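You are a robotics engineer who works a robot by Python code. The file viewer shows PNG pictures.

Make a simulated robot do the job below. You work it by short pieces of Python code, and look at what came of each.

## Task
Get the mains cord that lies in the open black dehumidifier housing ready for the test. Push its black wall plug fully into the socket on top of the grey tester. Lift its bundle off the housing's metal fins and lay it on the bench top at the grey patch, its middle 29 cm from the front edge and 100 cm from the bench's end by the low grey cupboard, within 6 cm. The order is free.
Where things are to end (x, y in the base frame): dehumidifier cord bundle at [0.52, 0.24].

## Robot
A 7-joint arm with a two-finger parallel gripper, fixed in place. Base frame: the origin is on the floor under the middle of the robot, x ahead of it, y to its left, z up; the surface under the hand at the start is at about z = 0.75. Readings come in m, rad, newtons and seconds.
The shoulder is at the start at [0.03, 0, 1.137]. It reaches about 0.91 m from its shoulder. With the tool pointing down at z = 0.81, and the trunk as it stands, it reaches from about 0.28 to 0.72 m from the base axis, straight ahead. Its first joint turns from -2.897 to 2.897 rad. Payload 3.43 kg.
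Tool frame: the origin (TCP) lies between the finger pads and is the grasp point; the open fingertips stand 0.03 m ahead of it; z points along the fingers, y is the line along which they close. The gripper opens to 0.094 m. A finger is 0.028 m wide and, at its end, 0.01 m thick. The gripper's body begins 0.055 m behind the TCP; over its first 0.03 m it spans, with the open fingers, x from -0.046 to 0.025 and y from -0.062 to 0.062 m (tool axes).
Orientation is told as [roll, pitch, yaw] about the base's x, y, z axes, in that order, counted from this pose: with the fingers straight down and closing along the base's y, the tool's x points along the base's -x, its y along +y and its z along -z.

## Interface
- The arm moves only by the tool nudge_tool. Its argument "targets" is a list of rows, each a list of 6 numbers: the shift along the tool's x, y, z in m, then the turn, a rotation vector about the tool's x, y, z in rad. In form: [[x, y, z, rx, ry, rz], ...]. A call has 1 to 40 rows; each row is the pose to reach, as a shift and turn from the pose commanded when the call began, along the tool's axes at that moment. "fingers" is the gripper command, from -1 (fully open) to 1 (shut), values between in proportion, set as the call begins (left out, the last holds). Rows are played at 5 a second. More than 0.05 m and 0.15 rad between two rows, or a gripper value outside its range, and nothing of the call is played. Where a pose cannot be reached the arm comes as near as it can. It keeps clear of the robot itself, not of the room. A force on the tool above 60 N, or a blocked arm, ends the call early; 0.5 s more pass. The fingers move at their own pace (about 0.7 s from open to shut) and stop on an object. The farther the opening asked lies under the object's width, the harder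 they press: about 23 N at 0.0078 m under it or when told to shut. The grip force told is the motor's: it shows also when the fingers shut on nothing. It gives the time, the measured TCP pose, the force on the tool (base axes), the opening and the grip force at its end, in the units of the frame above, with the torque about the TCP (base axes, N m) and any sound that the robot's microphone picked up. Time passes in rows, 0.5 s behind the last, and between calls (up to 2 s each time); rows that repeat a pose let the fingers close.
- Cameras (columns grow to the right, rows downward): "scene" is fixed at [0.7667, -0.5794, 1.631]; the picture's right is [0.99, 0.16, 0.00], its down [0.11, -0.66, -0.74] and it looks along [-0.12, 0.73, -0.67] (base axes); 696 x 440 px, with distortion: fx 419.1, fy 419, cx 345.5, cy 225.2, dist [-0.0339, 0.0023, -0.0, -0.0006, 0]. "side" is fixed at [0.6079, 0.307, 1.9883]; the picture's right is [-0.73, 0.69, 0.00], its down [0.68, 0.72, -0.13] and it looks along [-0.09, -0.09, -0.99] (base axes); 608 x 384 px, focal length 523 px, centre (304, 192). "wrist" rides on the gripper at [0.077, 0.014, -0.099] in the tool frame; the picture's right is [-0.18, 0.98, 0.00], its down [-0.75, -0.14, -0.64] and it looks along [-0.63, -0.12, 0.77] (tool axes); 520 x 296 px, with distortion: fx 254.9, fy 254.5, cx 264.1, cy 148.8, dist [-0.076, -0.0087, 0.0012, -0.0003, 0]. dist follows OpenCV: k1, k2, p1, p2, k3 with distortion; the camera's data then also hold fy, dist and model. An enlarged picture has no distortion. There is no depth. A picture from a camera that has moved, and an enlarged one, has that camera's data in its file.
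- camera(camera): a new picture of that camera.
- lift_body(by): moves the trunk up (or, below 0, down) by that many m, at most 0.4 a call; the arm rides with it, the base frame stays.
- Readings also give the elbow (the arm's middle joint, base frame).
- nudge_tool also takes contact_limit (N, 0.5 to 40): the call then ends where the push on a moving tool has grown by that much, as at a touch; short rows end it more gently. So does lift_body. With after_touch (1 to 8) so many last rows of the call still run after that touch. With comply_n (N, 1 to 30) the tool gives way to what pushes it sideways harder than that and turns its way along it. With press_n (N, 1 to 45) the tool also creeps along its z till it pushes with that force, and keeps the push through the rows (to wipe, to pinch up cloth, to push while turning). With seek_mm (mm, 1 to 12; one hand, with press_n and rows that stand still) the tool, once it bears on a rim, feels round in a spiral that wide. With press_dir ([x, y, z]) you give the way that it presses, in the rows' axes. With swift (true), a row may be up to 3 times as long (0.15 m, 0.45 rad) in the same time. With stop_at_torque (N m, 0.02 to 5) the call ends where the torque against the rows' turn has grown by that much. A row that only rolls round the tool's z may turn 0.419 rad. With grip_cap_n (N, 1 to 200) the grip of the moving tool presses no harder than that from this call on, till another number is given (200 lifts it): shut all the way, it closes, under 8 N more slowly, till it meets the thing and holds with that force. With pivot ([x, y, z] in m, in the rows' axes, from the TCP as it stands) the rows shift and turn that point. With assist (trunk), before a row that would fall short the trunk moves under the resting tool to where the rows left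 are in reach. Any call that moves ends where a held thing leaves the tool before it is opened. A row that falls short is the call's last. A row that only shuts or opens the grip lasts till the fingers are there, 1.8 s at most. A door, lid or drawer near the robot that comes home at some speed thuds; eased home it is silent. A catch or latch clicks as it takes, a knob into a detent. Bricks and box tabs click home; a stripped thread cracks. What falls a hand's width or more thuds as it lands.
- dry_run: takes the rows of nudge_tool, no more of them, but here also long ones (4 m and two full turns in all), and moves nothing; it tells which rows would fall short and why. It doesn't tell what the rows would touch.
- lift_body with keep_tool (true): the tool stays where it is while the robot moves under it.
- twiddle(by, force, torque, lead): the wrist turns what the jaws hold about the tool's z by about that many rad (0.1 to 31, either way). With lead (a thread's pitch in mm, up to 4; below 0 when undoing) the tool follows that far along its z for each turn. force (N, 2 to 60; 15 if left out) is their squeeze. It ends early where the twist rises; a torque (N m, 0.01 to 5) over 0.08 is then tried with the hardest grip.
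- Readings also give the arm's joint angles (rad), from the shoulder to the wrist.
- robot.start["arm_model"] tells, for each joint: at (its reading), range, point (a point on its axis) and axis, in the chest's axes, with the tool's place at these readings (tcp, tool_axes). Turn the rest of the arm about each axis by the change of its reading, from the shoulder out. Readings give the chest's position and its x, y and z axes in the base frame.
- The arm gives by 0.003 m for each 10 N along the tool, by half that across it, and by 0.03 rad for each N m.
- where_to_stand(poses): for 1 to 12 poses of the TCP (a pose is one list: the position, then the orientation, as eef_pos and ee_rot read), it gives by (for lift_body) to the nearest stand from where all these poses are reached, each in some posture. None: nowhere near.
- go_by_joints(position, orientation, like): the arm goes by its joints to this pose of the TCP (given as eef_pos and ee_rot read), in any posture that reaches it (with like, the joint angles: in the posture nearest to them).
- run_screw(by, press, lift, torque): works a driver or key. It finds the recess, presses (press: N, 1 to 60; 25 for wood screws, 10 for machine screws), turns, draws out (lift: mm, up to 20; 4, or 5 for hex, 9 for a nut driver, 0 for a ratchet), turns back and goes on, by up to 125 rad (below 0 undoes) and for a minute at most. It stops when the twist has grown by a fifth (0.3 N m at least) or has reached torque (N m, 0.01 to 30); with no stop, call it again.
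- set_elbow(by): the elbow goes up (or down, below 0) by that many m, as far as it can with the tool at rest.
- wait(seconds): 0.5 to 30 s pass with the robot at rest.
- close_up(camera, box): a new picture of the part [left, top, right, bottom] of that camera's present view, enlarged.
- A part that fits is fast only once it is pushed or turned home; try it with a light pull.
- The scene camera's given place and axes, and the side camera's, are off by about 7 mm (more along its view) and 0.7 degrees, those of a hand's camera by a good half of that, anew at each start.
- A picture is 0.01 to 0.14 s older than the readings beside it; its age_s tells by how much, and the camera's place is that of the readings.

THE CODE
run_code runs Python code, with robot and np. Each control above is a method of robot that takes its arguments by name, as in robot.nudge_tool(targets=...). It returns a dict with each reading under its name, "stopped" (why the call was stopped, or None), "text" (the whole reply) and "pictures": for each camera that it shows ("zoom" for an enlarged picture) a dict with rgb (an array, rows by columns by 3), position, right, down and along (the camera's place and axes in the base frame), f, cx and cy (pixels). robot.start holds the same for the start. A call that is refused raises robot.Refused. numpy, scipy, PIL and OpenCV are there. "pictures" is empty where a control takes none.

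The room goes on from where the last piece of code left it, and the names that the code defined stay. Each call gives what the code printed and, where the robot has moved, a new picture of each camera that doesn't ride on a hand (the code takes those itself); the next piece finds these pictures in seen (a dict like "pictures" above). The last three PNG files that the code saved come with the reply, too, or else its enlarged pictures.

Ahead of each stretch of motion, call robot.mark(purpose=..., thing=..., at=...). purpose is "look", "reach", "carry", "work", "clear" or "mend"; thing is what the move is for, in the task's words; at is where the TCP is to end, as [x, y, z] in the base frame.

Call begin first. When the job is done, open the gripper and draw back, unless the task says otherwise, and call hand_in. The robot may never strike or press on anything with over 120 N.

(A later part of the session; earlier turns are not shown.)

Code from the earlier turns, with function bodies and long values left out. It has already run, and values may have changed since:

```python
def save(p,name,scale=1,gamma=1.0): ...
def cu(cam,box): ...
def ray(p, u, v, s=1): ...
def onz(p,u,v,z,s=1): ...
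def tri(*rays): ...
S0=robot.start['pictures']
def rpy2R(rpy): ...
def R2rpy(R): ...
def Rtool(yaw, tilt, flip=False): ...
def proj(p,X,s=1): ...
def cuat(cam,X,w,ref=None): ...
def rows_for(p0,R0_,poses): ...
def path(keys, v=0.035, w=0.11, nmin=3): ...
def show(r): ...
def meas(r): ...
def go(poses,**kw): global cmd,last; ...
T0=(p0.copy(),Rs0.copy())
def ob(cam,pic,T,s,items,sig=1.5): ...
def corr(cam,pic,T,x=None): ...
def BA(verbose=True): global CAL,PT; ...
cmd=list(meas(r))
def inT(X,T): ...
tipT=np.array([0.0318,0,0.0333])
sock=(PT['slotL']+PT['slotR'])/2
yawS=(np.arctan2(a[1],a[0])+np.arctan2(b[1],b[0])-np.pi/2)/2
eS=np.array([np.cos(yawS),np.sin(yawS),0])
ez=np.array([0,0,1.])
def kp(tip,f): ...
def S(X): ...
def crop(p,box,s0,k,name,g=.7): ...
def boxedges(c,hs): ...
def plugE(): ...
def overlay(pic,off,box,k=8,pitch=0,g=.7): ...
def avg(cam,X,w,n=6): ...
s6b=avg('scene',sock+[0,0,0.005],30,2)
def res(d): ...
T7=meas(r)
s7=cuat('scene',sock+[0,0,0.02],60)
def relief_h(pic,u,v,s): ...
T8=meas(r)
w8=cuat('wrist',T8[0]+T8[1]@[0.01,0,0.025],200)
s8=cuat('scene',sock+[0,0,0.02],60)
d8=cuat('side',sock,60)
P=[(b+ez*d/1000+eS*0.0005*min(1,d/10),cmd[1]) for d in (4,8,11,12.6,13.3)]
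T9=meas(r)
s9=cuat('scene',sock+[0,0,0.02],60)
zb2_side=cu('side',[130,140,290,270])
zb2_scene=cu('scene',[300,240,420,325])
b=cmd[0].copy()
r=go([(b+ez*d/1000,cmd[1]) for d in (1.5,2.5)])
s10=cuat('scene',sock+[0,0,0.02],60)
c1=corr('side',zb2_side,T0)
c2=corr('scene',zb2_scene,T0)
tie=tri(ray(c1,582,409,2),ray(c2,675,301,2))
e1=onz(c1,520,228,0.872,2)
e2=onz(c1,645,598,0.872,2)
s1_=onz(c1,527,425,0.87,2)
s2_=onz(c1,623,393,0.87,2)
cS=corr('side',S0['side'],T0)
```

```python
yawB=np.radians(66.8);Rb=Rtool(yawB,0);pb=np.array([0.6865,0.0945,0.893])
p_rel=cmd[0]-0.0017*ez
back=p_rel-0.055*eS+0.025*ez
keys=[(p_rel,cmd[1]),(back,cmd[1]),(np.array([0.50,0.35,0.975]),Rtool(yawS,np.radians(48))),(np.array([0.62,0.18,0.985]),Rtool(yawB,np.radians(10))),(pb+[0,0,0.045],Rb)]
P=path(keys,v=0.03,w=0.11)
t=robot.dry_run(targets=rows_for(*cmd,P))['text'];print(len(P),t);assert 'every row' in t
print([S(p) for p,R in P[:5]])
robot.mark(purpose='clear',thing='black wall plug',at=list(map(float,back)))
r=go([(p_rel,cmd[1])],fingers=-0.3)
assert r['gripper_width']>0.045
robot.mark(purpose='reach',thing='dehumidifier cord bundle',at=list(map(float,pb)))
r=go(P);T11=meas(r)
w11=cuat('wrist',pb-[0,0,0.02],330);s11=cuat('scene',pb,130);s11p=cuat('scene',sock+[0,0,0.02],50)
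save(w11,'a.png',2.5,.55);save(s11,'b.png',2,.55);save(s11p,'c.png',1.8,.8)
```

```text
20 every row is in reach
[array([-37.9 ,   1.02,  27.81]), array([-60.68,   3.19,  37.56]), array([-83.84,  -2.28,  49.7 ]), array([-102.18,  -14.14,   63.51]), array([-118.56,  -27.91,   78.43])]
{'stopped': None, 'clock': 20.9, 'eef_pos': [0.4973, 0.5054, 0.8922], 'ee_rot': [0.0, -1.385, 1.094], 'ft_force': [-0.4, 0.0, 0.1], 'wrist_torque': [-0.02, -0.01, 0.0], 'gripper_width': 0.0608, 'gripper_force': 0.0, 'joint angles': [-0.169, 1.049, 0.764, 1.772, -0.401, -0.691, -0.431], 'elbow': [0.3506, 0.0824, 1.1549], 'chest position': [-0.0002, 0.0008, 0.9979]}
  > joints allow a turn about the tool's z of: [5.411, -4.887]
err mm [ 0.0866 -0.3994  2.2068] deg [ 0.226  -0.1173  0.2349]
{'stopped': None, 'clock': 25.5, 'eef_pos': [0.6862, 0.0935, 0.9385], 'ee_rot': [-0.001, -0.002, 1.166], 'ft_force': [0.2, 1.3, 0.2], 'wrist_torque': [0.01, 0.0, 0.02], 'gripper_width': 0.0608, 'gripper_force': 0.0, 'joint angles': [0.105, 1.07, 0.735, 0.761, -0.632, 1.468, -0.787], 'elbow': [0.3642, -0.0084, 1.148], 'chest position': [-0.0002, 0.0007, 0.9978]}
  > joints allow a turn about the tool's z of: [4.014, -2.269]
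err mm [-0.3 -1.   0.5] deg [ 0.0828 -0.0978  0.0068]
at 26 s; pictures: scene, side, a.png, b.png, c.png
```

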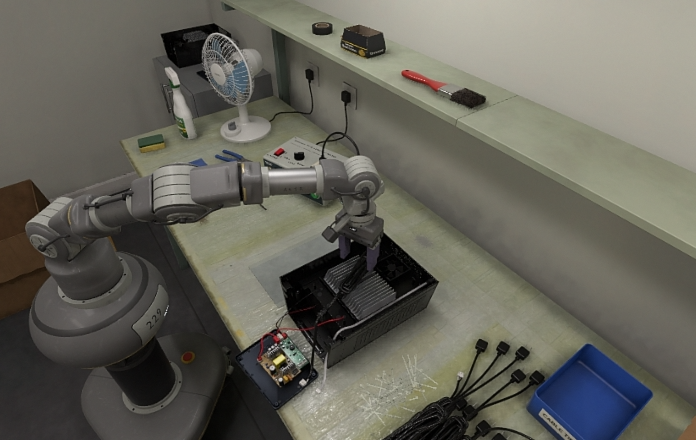

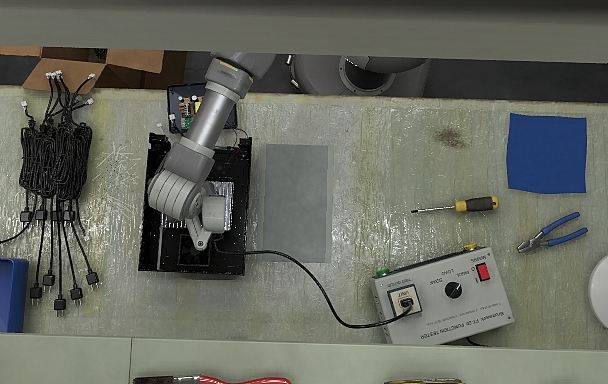

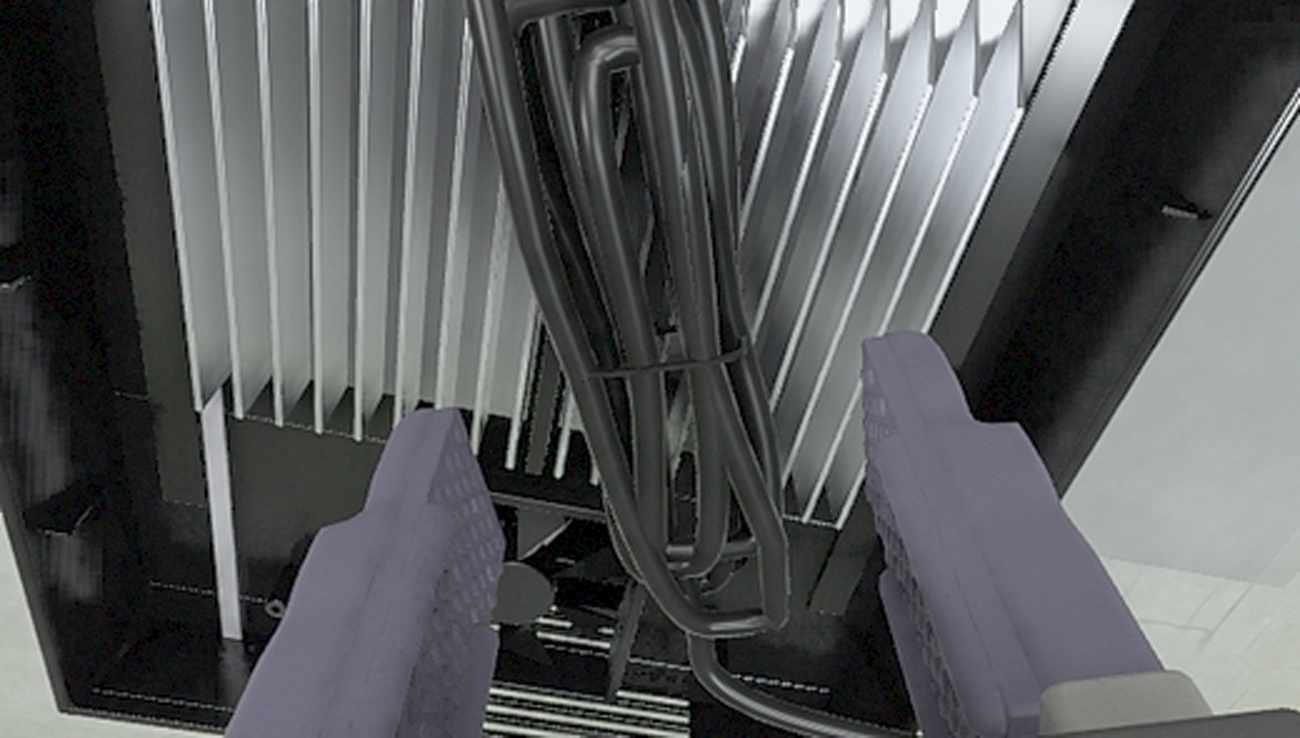

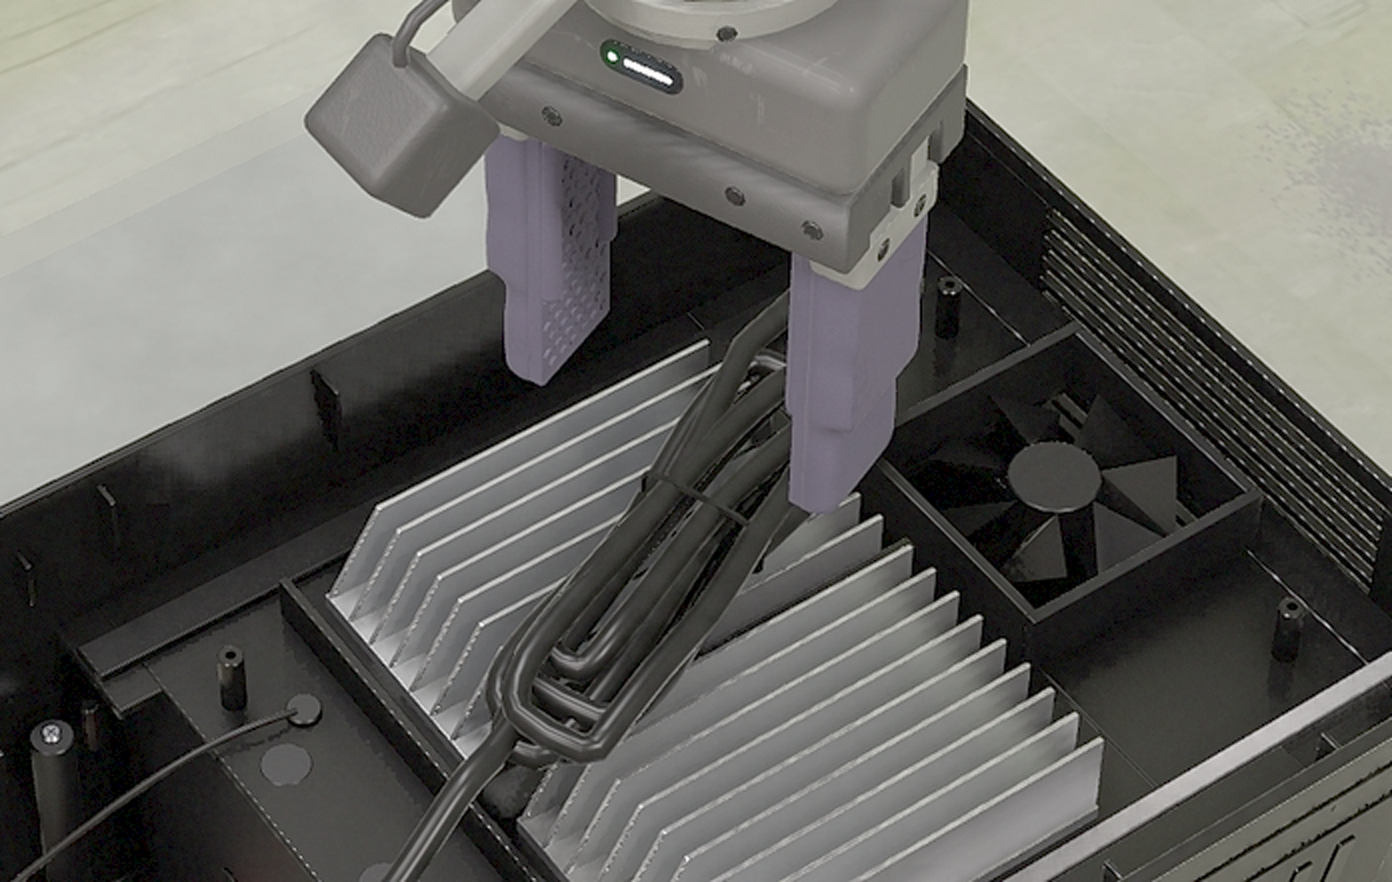

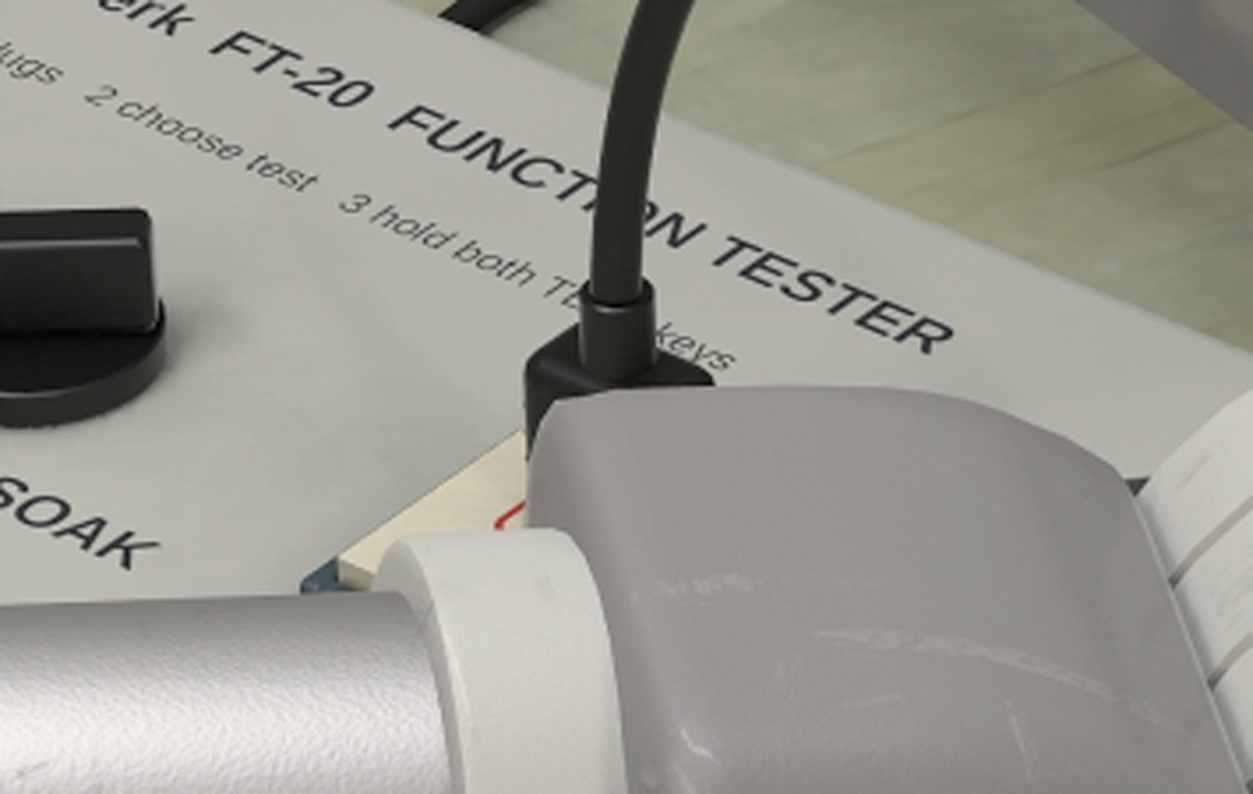

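```python
cw=corr('wrist',w11,T11);cs=corr('scene',s11,T11)
print('relief',relief_h(s11p,617,293,1.8))
ti=tri(ray(cw,668,367,2.5),ray(cs,700,496,2));print('tie',ti,inT(ti[0],T11))
fi=tri(ray(cw,838,526,2.5),ray(cs,708,341,2));fj=tri(ray(cw,199,410,2.5),ray(cs,1101,739,2));print('fins',fi,fj)
print('finger pred',proj(cs,[cmd[0]+cmd[1]@[.014,.0304,.03],cmd[0]+cmd[1]@[-.014,.0304,.03]],2),'seen (543,386) (608,313)')
assert abs(inT(ti[0],T11)[1])<0.006
pb=np.array([0.686,0.095,0.8935])
r=go(path([tuple(cmd),(pb,Rb)],v=0.012),contact_limit=5)
if r['stopped']: r=go([(cmd[0]+0.003*ez,cmd[1])],fingers=1.0)
else: r=go([tuple(cmd)],fingers=1.0)
T12=meas(r)
w12=cuat('wrist',pb-[0,0,0.02],330);s12=cuat('scene',pb,130)
save(w12,'a.png',2.5,.55);save(s12,'b.png',2,.55);save(cu('scene',[230,290,370,410]),'c.png',2,.6)
```

```text
relief [ 0.22 -0.26 35.86]
tie (array([0.6856, 0.0929, 0.8836]), [0.0013, 0.0013]) [0.0009 0.0004 0.0549]
fins (array([0.6788, 0.1553, 0.8662]), [0.0018, 0.0018]) (array([0.7791, 0.0565, 0.8631]), [0.0012, 0.0012])
finger pred [[551.2526 403.8017]
 [619.5786 325.9827]] seen (543,386) (608,313)
{'stopped': None, 'clock': 27.9, 'eef_pos': [0.6869, 0.096, 0.8934], 'ee_rot': [-0.001, -0.002, 1.166], 'ft_force': [-0.3, -0.3, -1.0], 'wrist_torque': [-0.02, -0.04, -0.03], 'gripper_width': 0.0608, 'gripper_force': 0.0, 'joint angles': [0.119, 1.101, 0.714, 0.838, -0.639, 1.368, -0.766], 'elbow': [0.3677, -0.0154, 1.1366], 'chest position': [-0.0001, 0.0007, 0.9978]}
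  > joints allow a turn about the tool's z of: [4.014, -2.269]
err mm [ 0.9  1.  -0.1] deg [ 0.0828 -0.0978  0.0068]
{'stopped': None, 'clock': 28.8, 'eef_pos': [0.6862, 0.0966, 0.8938], 'ee_rot': [-0.003, -0.002, 1.166], 'ft_force': [0.9, -0.1, 1.5], 'wrist_torque': [0.03, -0.03, -0.02], 'gripper_width': 0.0372, 'gripper_force': 23.2, 'joint angles': [0.119, 1.1, 0.714, 0.843, -0.637, 1.367, -0.764], 'elbow': [0.3689, -0.0141, 1.1369], 'chest position': [-0.0002, 0.0007, 0.9978]}
  > mean force: [0.22, -0.12, 0.62]
  > joints allow a turn about the tool's z of: [4.014, -2.269]
err mm [0.2 1.6 0.3] deg [ 0.0376 -0.2031  0.0067]
at 29 s; pictures: scene, side, a.png, b.png, c.png
```

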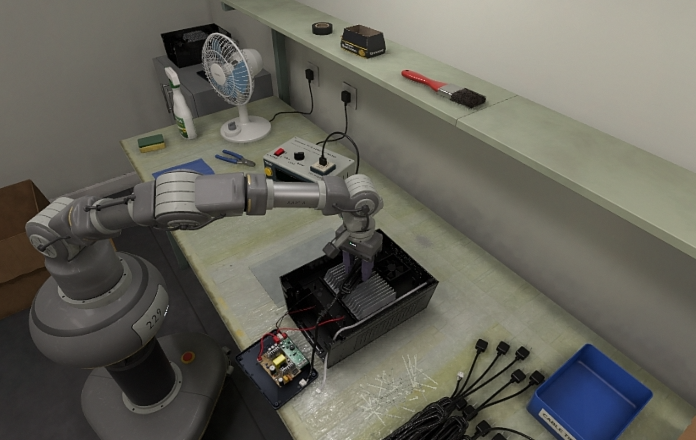

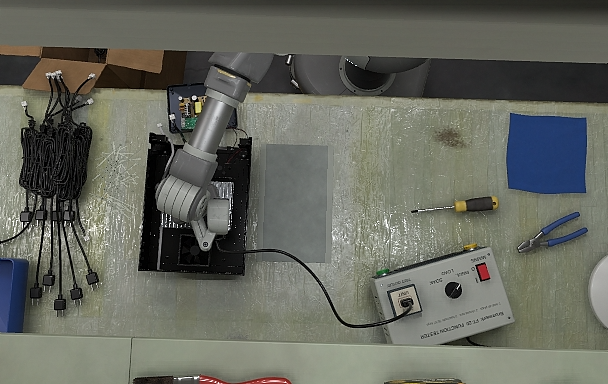

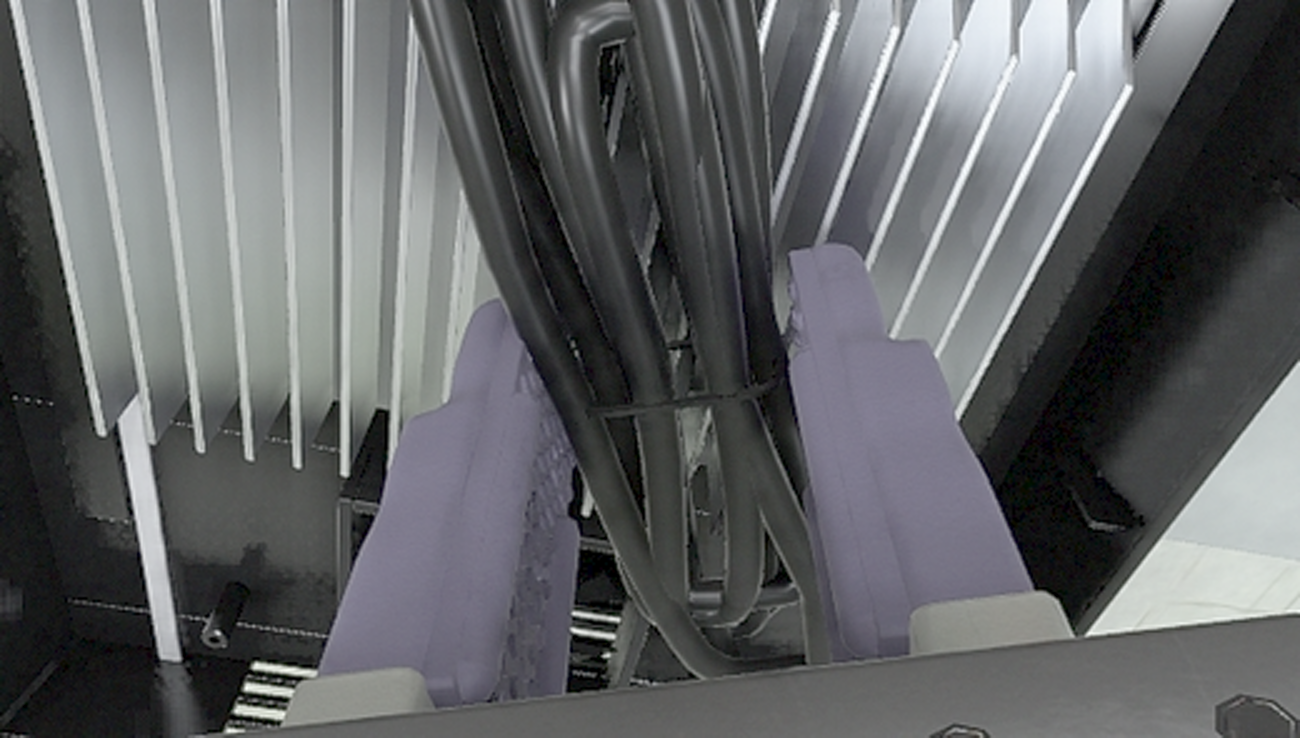

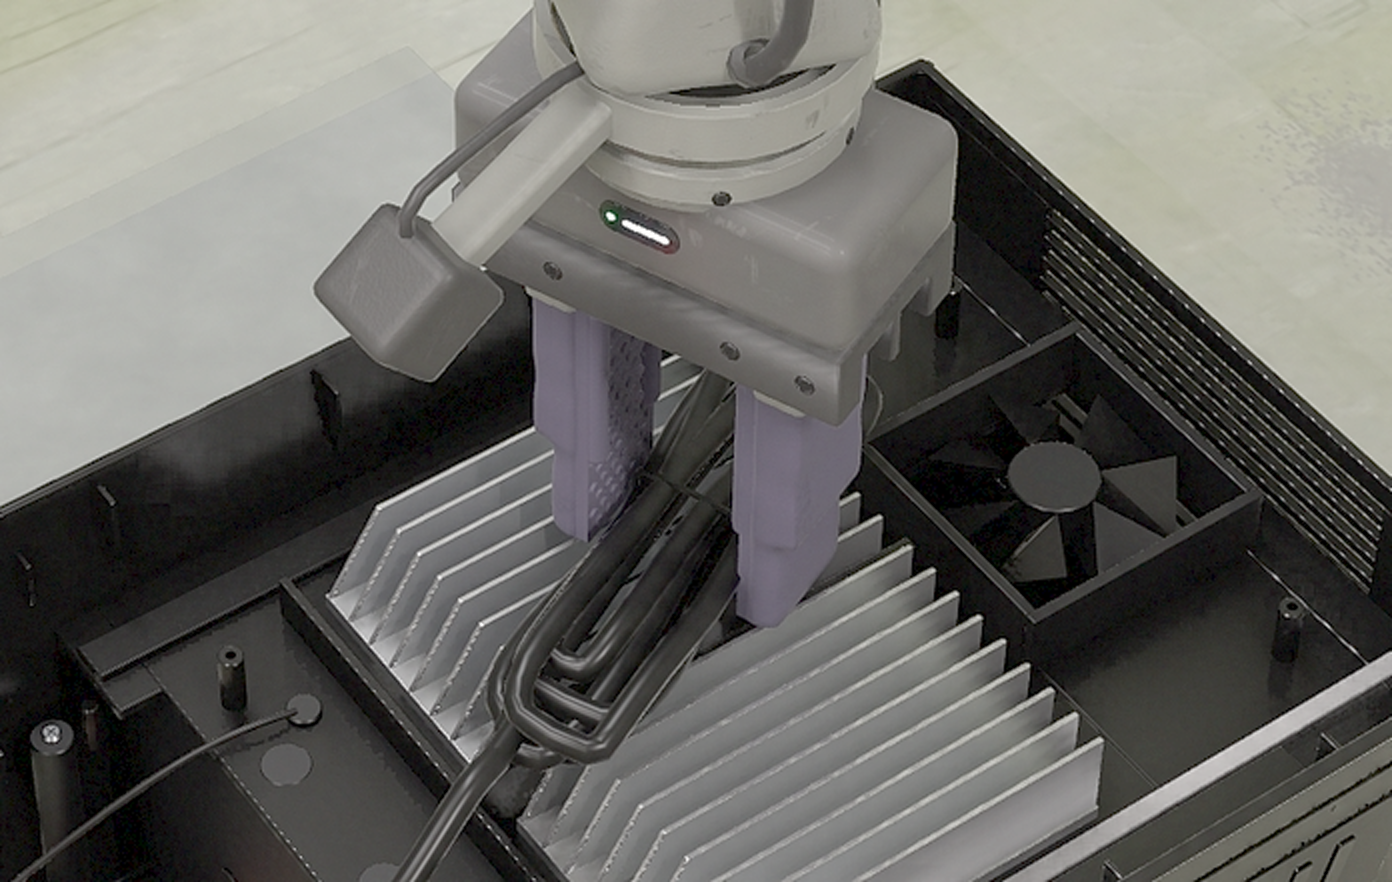

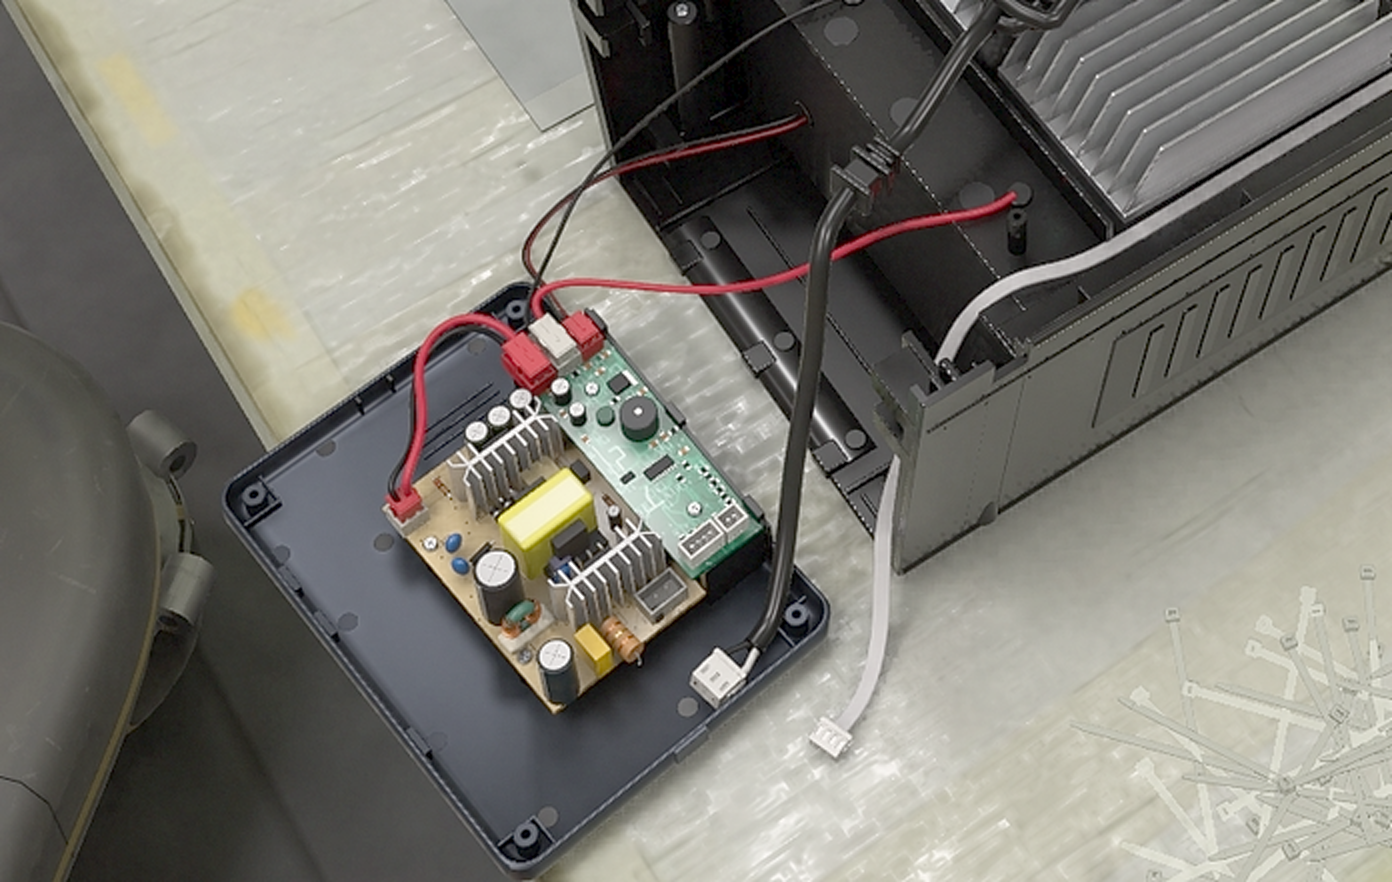

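```python
robot.mark(purpose='carry',thing='dehumidifier cord bundle',at=[0.525,0.245,0.785])
r=robot.lift_body(by=0.18);show(r);T13=meas(r);cmd=[T13[0].copy(),Rb]
s13=cu('scene',[240,130,500,350]);d13=cu('side',[70,50,450,350])
w13=robot.camera(camera='wrist')['pictures']['wrist']
save(s13,'a.png',2,.6);save(d13,'b.png',2,.6);save(w13,'c.png',2,.6)
```

```text
{'stopped': None, 'clock': 31.5, 'eef_pos': [0.6865, 0.0948, 1.0736], 'ee_rot': [-0.001, -0.002, 1.166], 'ft_force': [0.7, 1.4, -1.1], 'wrist_torque': [-0.03, -0.01, -0.04], 'gripper_width': 0.0372, 'gripper_force': 23.8, 'joint angles': [0.129, 1.11, 0.749, 0.84, -0.67, 1.375, -0.754], 'elbow': [0.37, -0.016, 1.3161], 'chest position': [0.0009, 0.0006, 1.1775]}
at 32 s; pictures: scene, side, a.png, b.png, c.png
```

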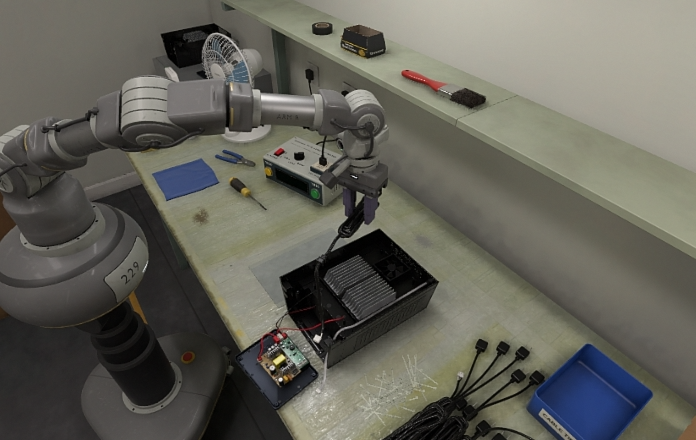

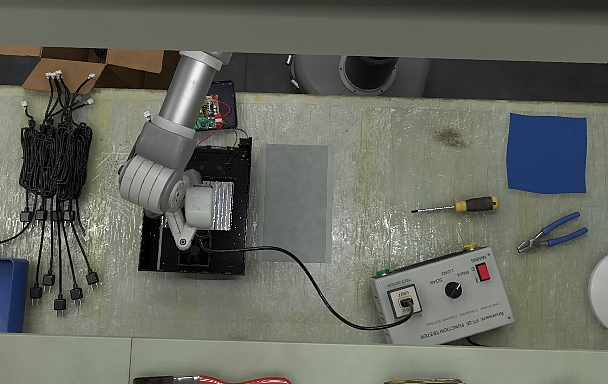

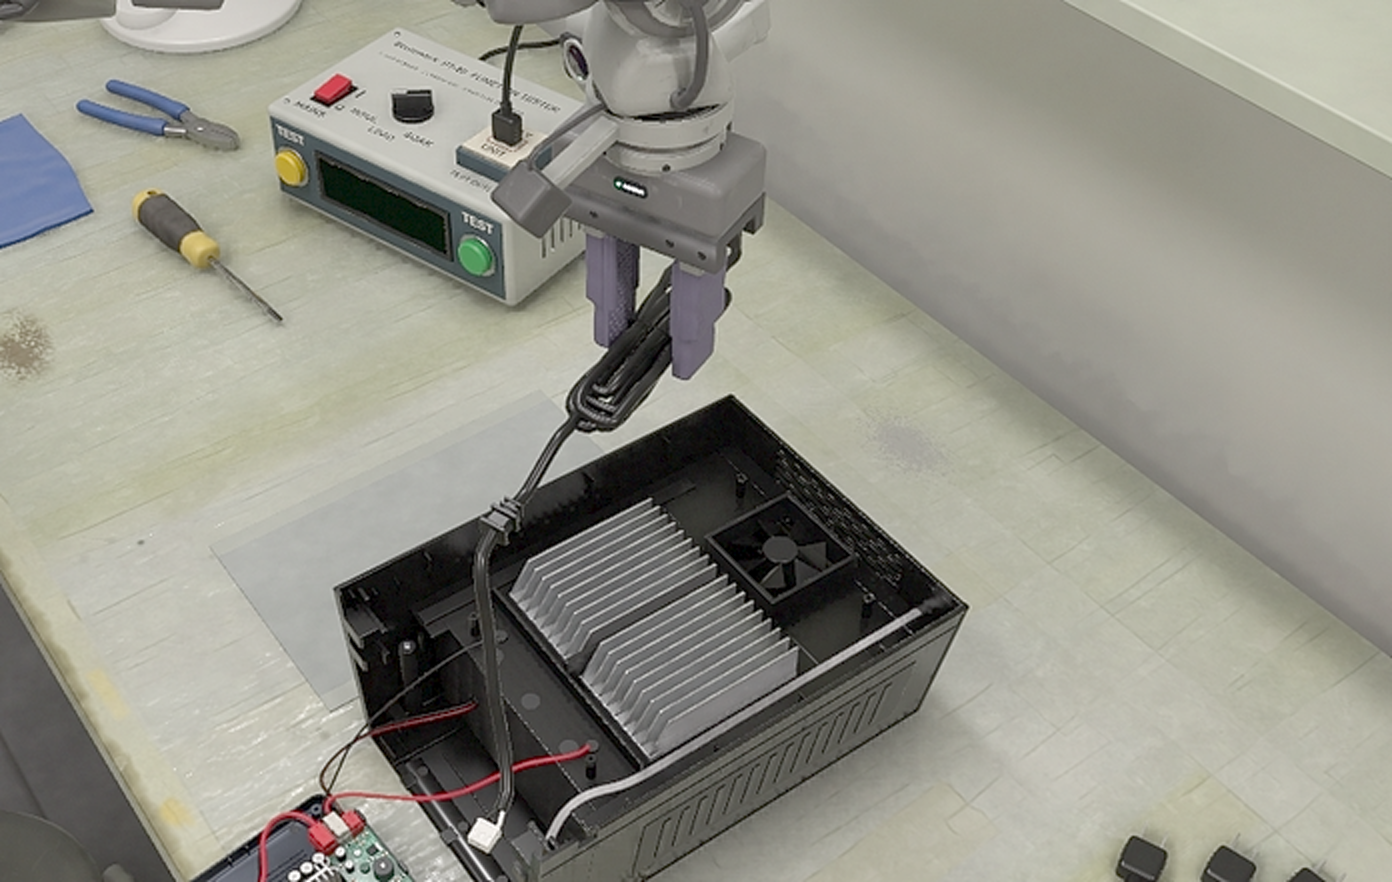

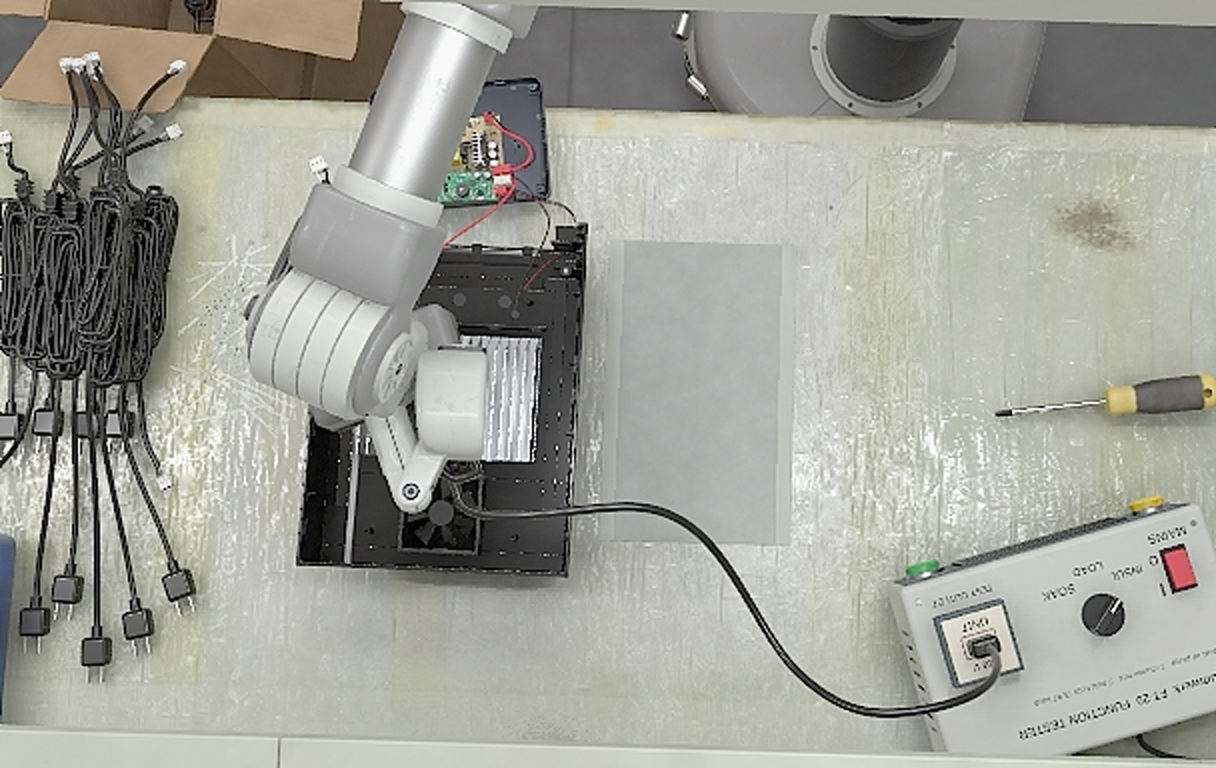

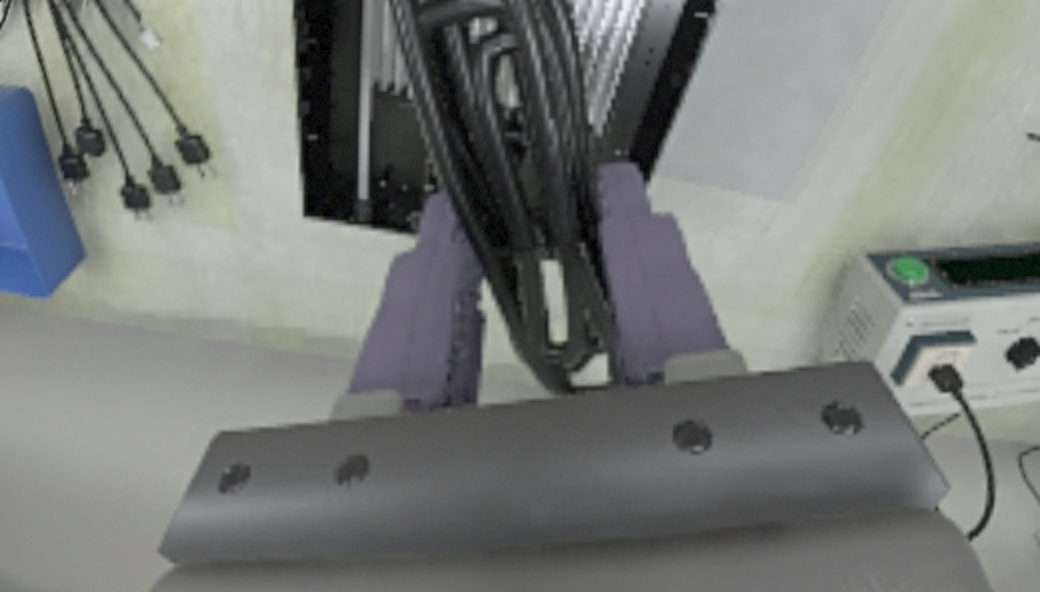

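```python
cs=corr('scene',s13,T13)
for z in(0.89,0.91,0.93):X=onz(cs,484,833,z,2);print(X,np.linalg.norm(X-[0.686,0.095,1.052]))
Rp=Rtool(np.radians(45),0);pp=np.array([0.525,0.246,0.7835])
keys=[tuple(cmd),(np.array([0.60,0.170,1.06]),Rtool(np.radians(55),0)),(np.array([0.537,0.230,0.97]),Rp),(np.array([0.527,0.242,0.87]),Rp),(pp+[0,0,0.018],Rp)]
P=path(keys,v=0.026,w=0.1)
t=robot.dry_run(targets=rows_for(*cmd,P+[(pp-0.005*ez,Rp)]))['text'];print(len(P),t);assert 'every row' in t
r=go(P);T14=meas(r)
s14=cu('scene',[190,130,450,350]);d14=cu('side',[130,50,480,360])
w14=cu('wrist',[60,0,460,228])
save(s14,'a.png',2,.6);save(d14,'b.png',2,.6);save(w14,'c.png',2,.6)
```

```text
[ 0.6317 -0.1103  0.89  ] 0.26711759200978125
[ 0.6353 -0.1226  0.91  ] 0.26472476238580855
[ 0.6388 -0.1348  0.93  ] 0.26444780397575024
18 every row is in reach
{'stopped': None, 'clock': 35.7, 'eef_pos': [0.5248, 0.2469, 0.8025], 'ee_rot': [-0.001, 0.002, 0.784], 'ft_force': [0.3, -0.1, -0.3], 'wrist_torque': [-0.05, 0.01, 0.01], 'gripper_width': 0.0369, 'gripper_force': 22.5, 'joint angles': [-0.157, 1.253, 0.473, 1.433, -0.794, 0.654, 0.211], 'elbow': [0.3815, 0.0716, 1.2597], 'chest position': [0.0008, 0.0006, 1.1773]}
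  > joints allow a turn about the tool's z of: [4.014, -3.316]
err mm [-0.2  0.9  1. ] deg [-0.1215  0.0406 -0.0801]
at 36 s; pictures: scene, side, a.png, b.png, c.png
```

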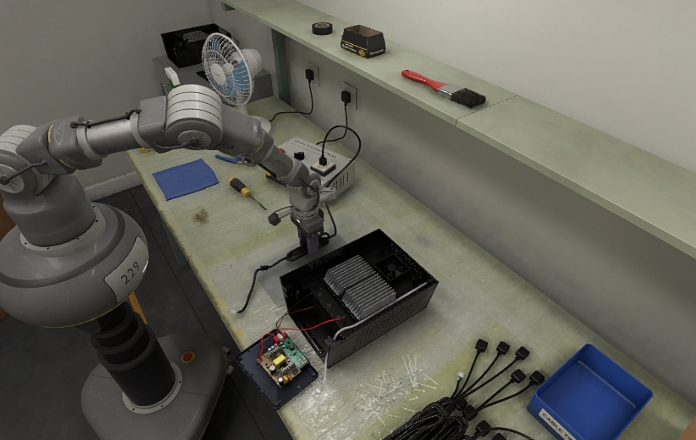

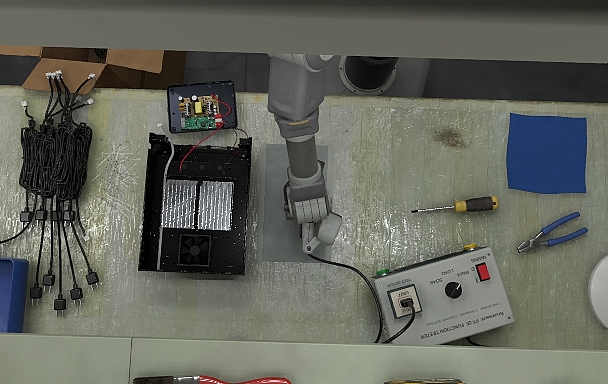

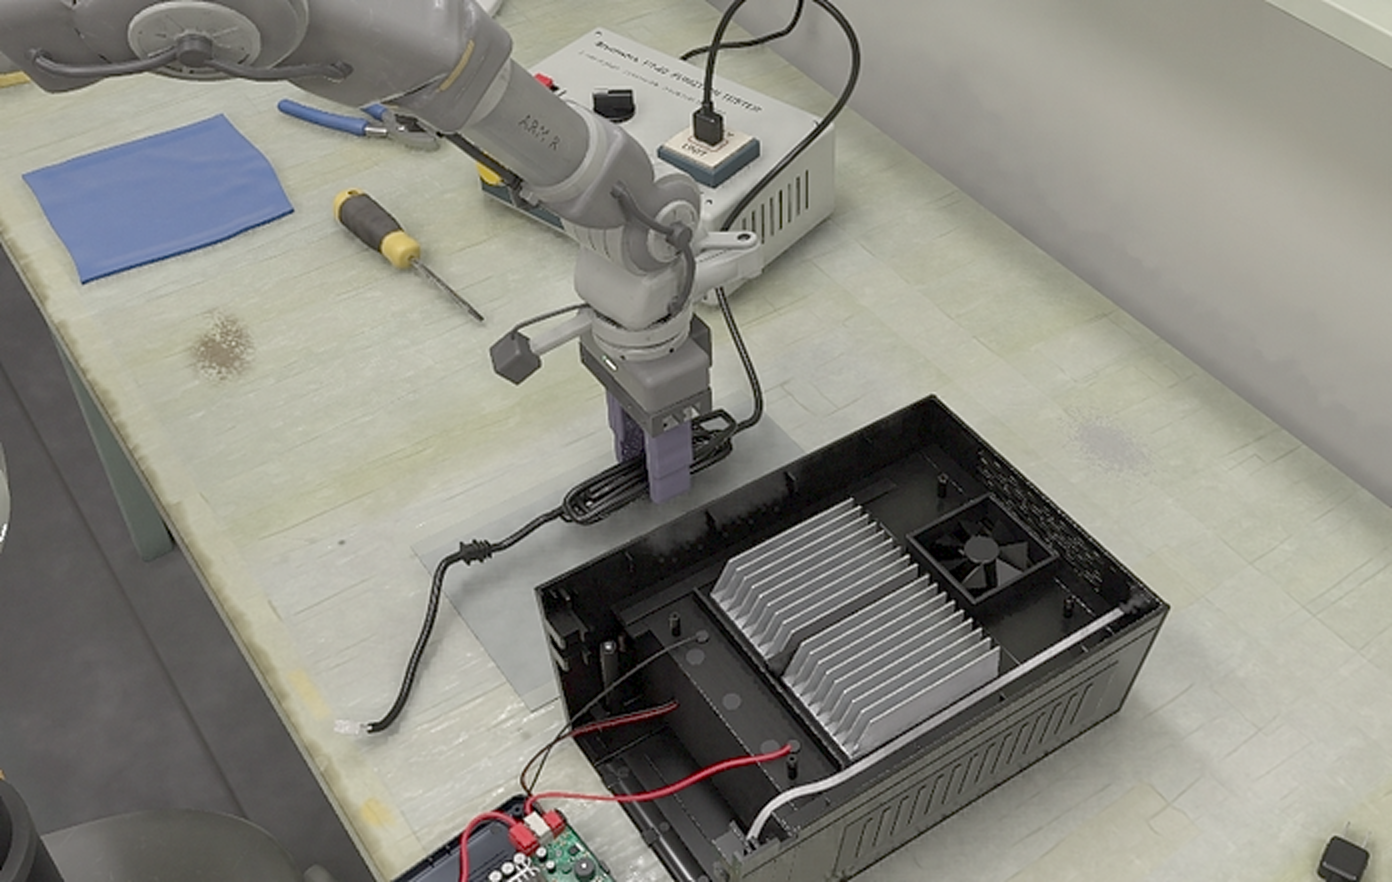

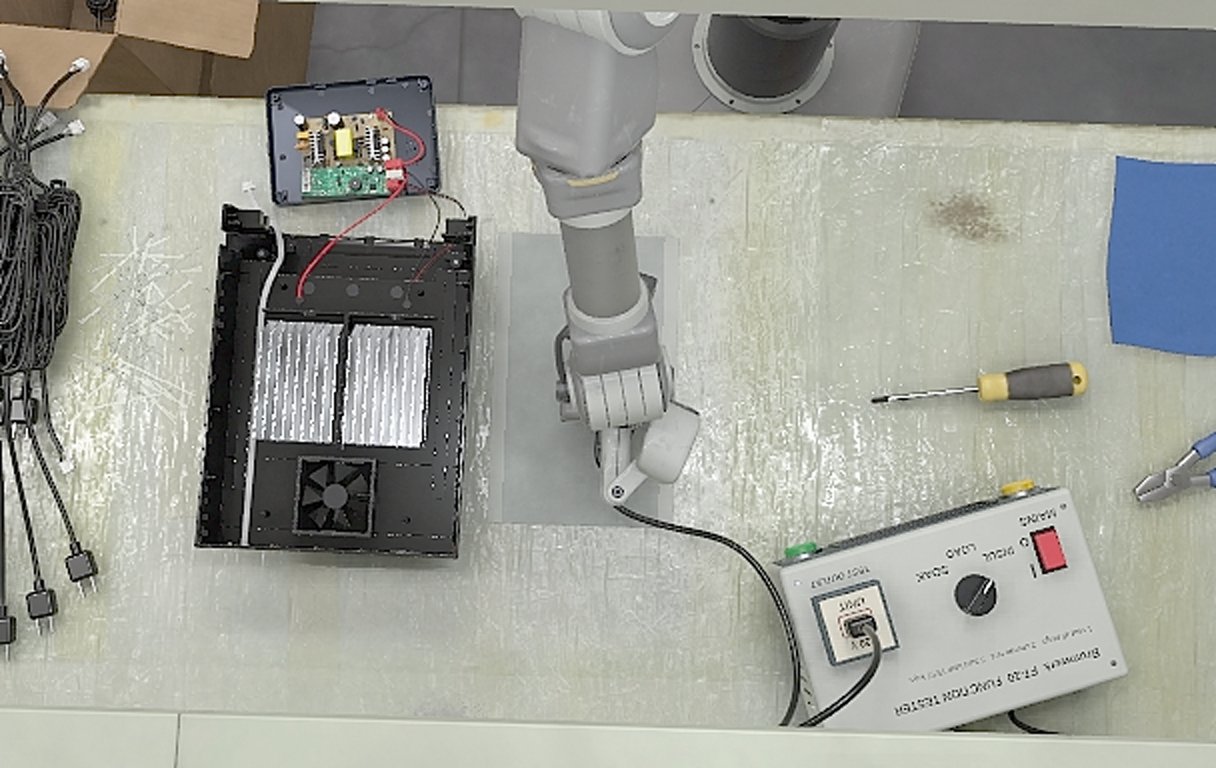

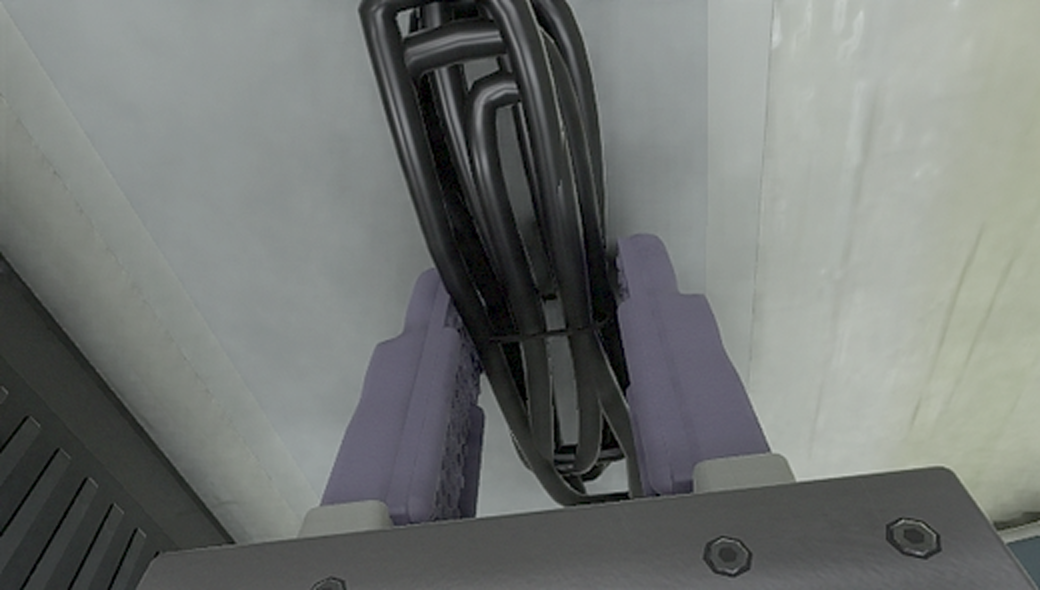

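```python
b=cmd[0].copy()
r=go([(b-ez*d/1000,Rp) for d in (4,8.5,12.5,15.5,17.5,19,20)],contact_limit=4);T15=meas(r)
s15=cuat('scene',pp,140);save(s15,'a.png',2,.6)
```

```text
{'stopped': "stopped in row 7: the force on the tool changed by as much as was asked; the commanded pose now lies on the row's line, as far along as the tool got", 'clock': 37.8, 'eef_pos': [0.5248, 0.2465, 0.7836], 'ee_rot': [-0.001, -0.002, 0.786], 'ft_force': [0.6, -0.7, 1.4], 'wrist_torque': [0.06, -0.07, -0.01], 'gripper_width': 0.0369, 'gripper_force': 22.9, 'joint angles': [-0.169, 1.29, 0.457, 1.407, -0.801, 0.634, 0.213], 'elbow': [0.3837, 0.0749, 1.2452], 'chest position': [0.0006, 0.0005, 1.1773]}
  > joints allow a turn about the tool's z of: [4.014, -3.316]
  > stopped in row 7: the force on the tool changed by as much as was asked; the commanded pose now lies on the row's line, as far along as the tool got
err mm [0. 0. 0.] deg [0. 0. 0.]
at 38 s; pictures: scene, side, a.png
```

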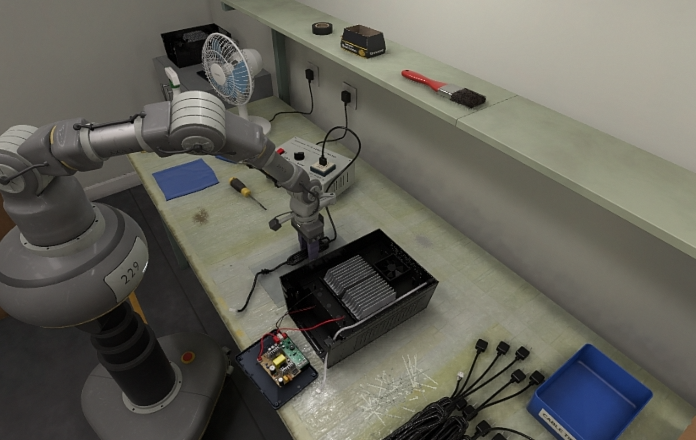

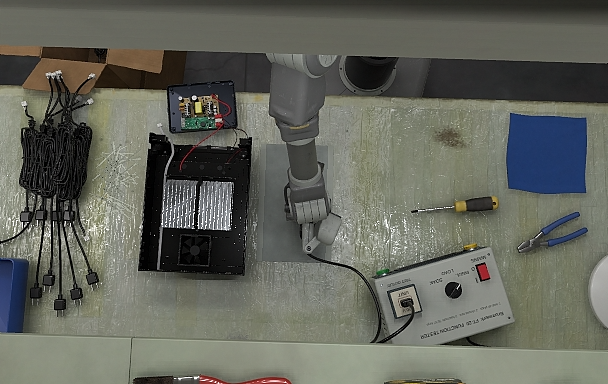

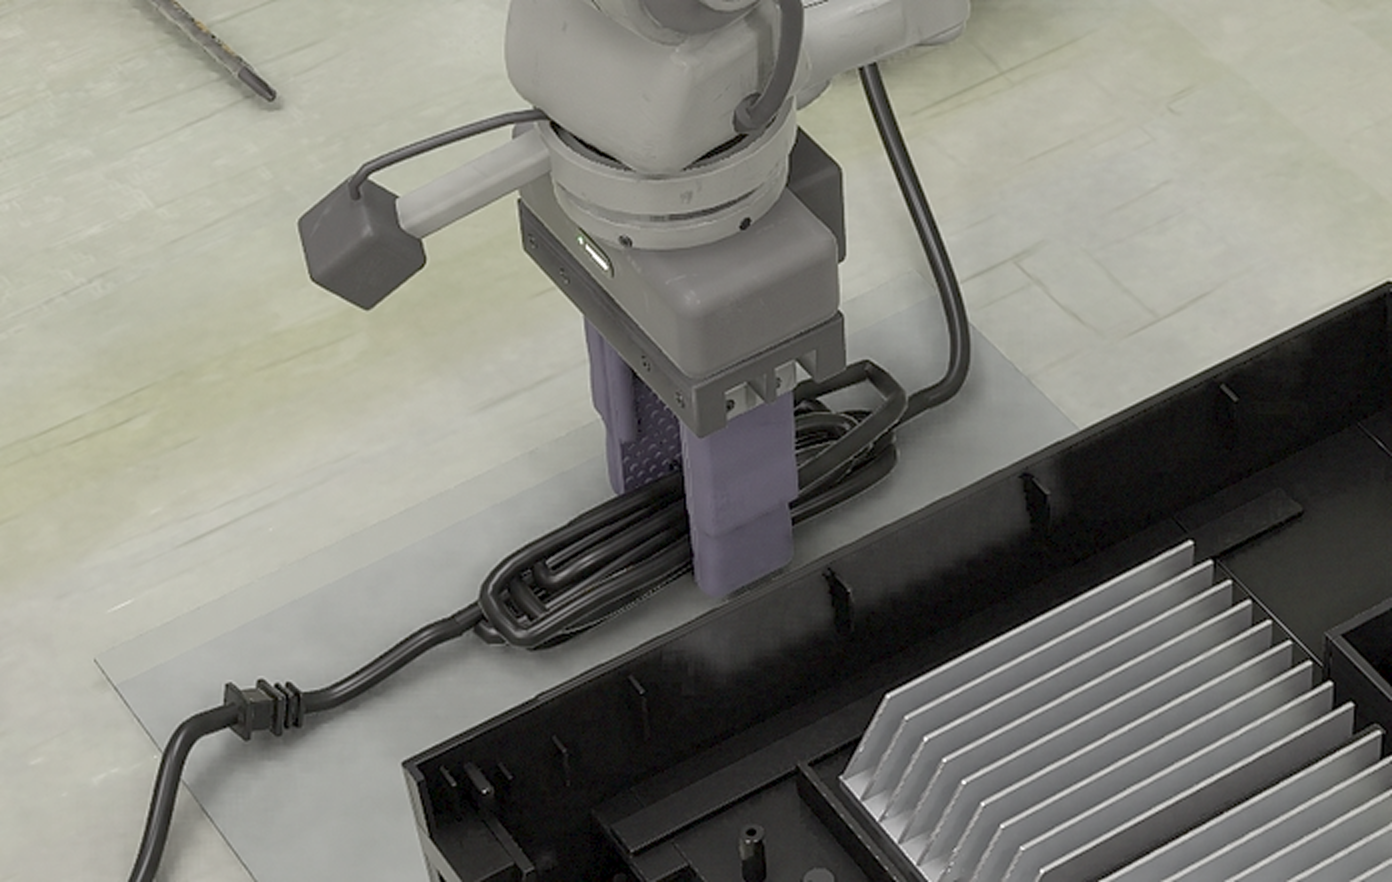

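```python
end=np.array([0.40,0.28,1.04])
P=path([tuple(cmd),(cmd[0]+0.08*ez,cmd[1]),(end,Rp)],v=0.035)
t=robot.dry_run(targets=rows_for(*cmd,P))['text'];print(t);assert 'every row' in t
robot.mark(purpose='clear',thing='dehumidifier cord bundle',at=list(map(float,end)))
r=go([tuple(cmd)],fingers=-1.0);assert r['gripper_width']>0.06
r=go(P);T16=meas(r)
fs=cuat('scene',sock+[-0.03,0.02,0.0],100);fd=cu('side',[120,70,480,350]);fp=cuat('scene',sock+[0,0,0.015],46)
save(fs,'a.png',2,.8);save(fd,'b.png',2,.7);save(fp,'c.png',1.8,.7)
```

```text
every row is in reach
{'stopped': None, 'clock': 39.0, 'eef_pos': [0.5238, 0.2461, 0.784], 'ee_rot': [-0.001, -0.003, 0.785], 'ft_force': [-0.6, -0.5, 0.1], 'wrist_torque': [0.01, 0.0, 0.01], 'gripper_width': 0.0941, 'gripper_force': 0.0, 'joint angles': [-0.168, 1.29, 0.456, 1.41, -0.801, 0.63, 0.213], 'elbow': [0.3802, 0.0747, 1.2454], 'chest position': [0.0007, 0.0006, 1.1773]}
  > mean force: [-0.06, -0.05, 0.55]
  > joints allow a turn about the tool's z of: [4.014, -3.316]
err mm [-1.  -0.4  0.4] deg [ 0.0405 -0.0405 -0.0573]
{'stopped': None, 'clock': 41.8, 'eef_pos': [0.3981, 0.2796, 1.041], 'ee_rot': [-0.002, 0.003, 0.784], 'ft_force': [-0.1, 0.0, -0.4], 'wrist_torque': [-0.01, -0.01, -0.01], 'gripper_width': 0.0941, 'gripper_force': 0.0, 'joint angles': [-0.11, 0.63, 0.702, 1.904, -0.552, 0.812, 0.326], 'elbow': [0.2621, 0.0508, 1.4553], 'chest position': [-0.0002, 0.0001, 1.1761]}
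  > joints allow a turn about the tool's z of: [4.014, -3.84]
err mm [-1.9 -0.4  1. ] deg [-0.2025  0.0407 -0.0799]
at 42 s; pictures: scene, side, a.png, b.png, c.png
```

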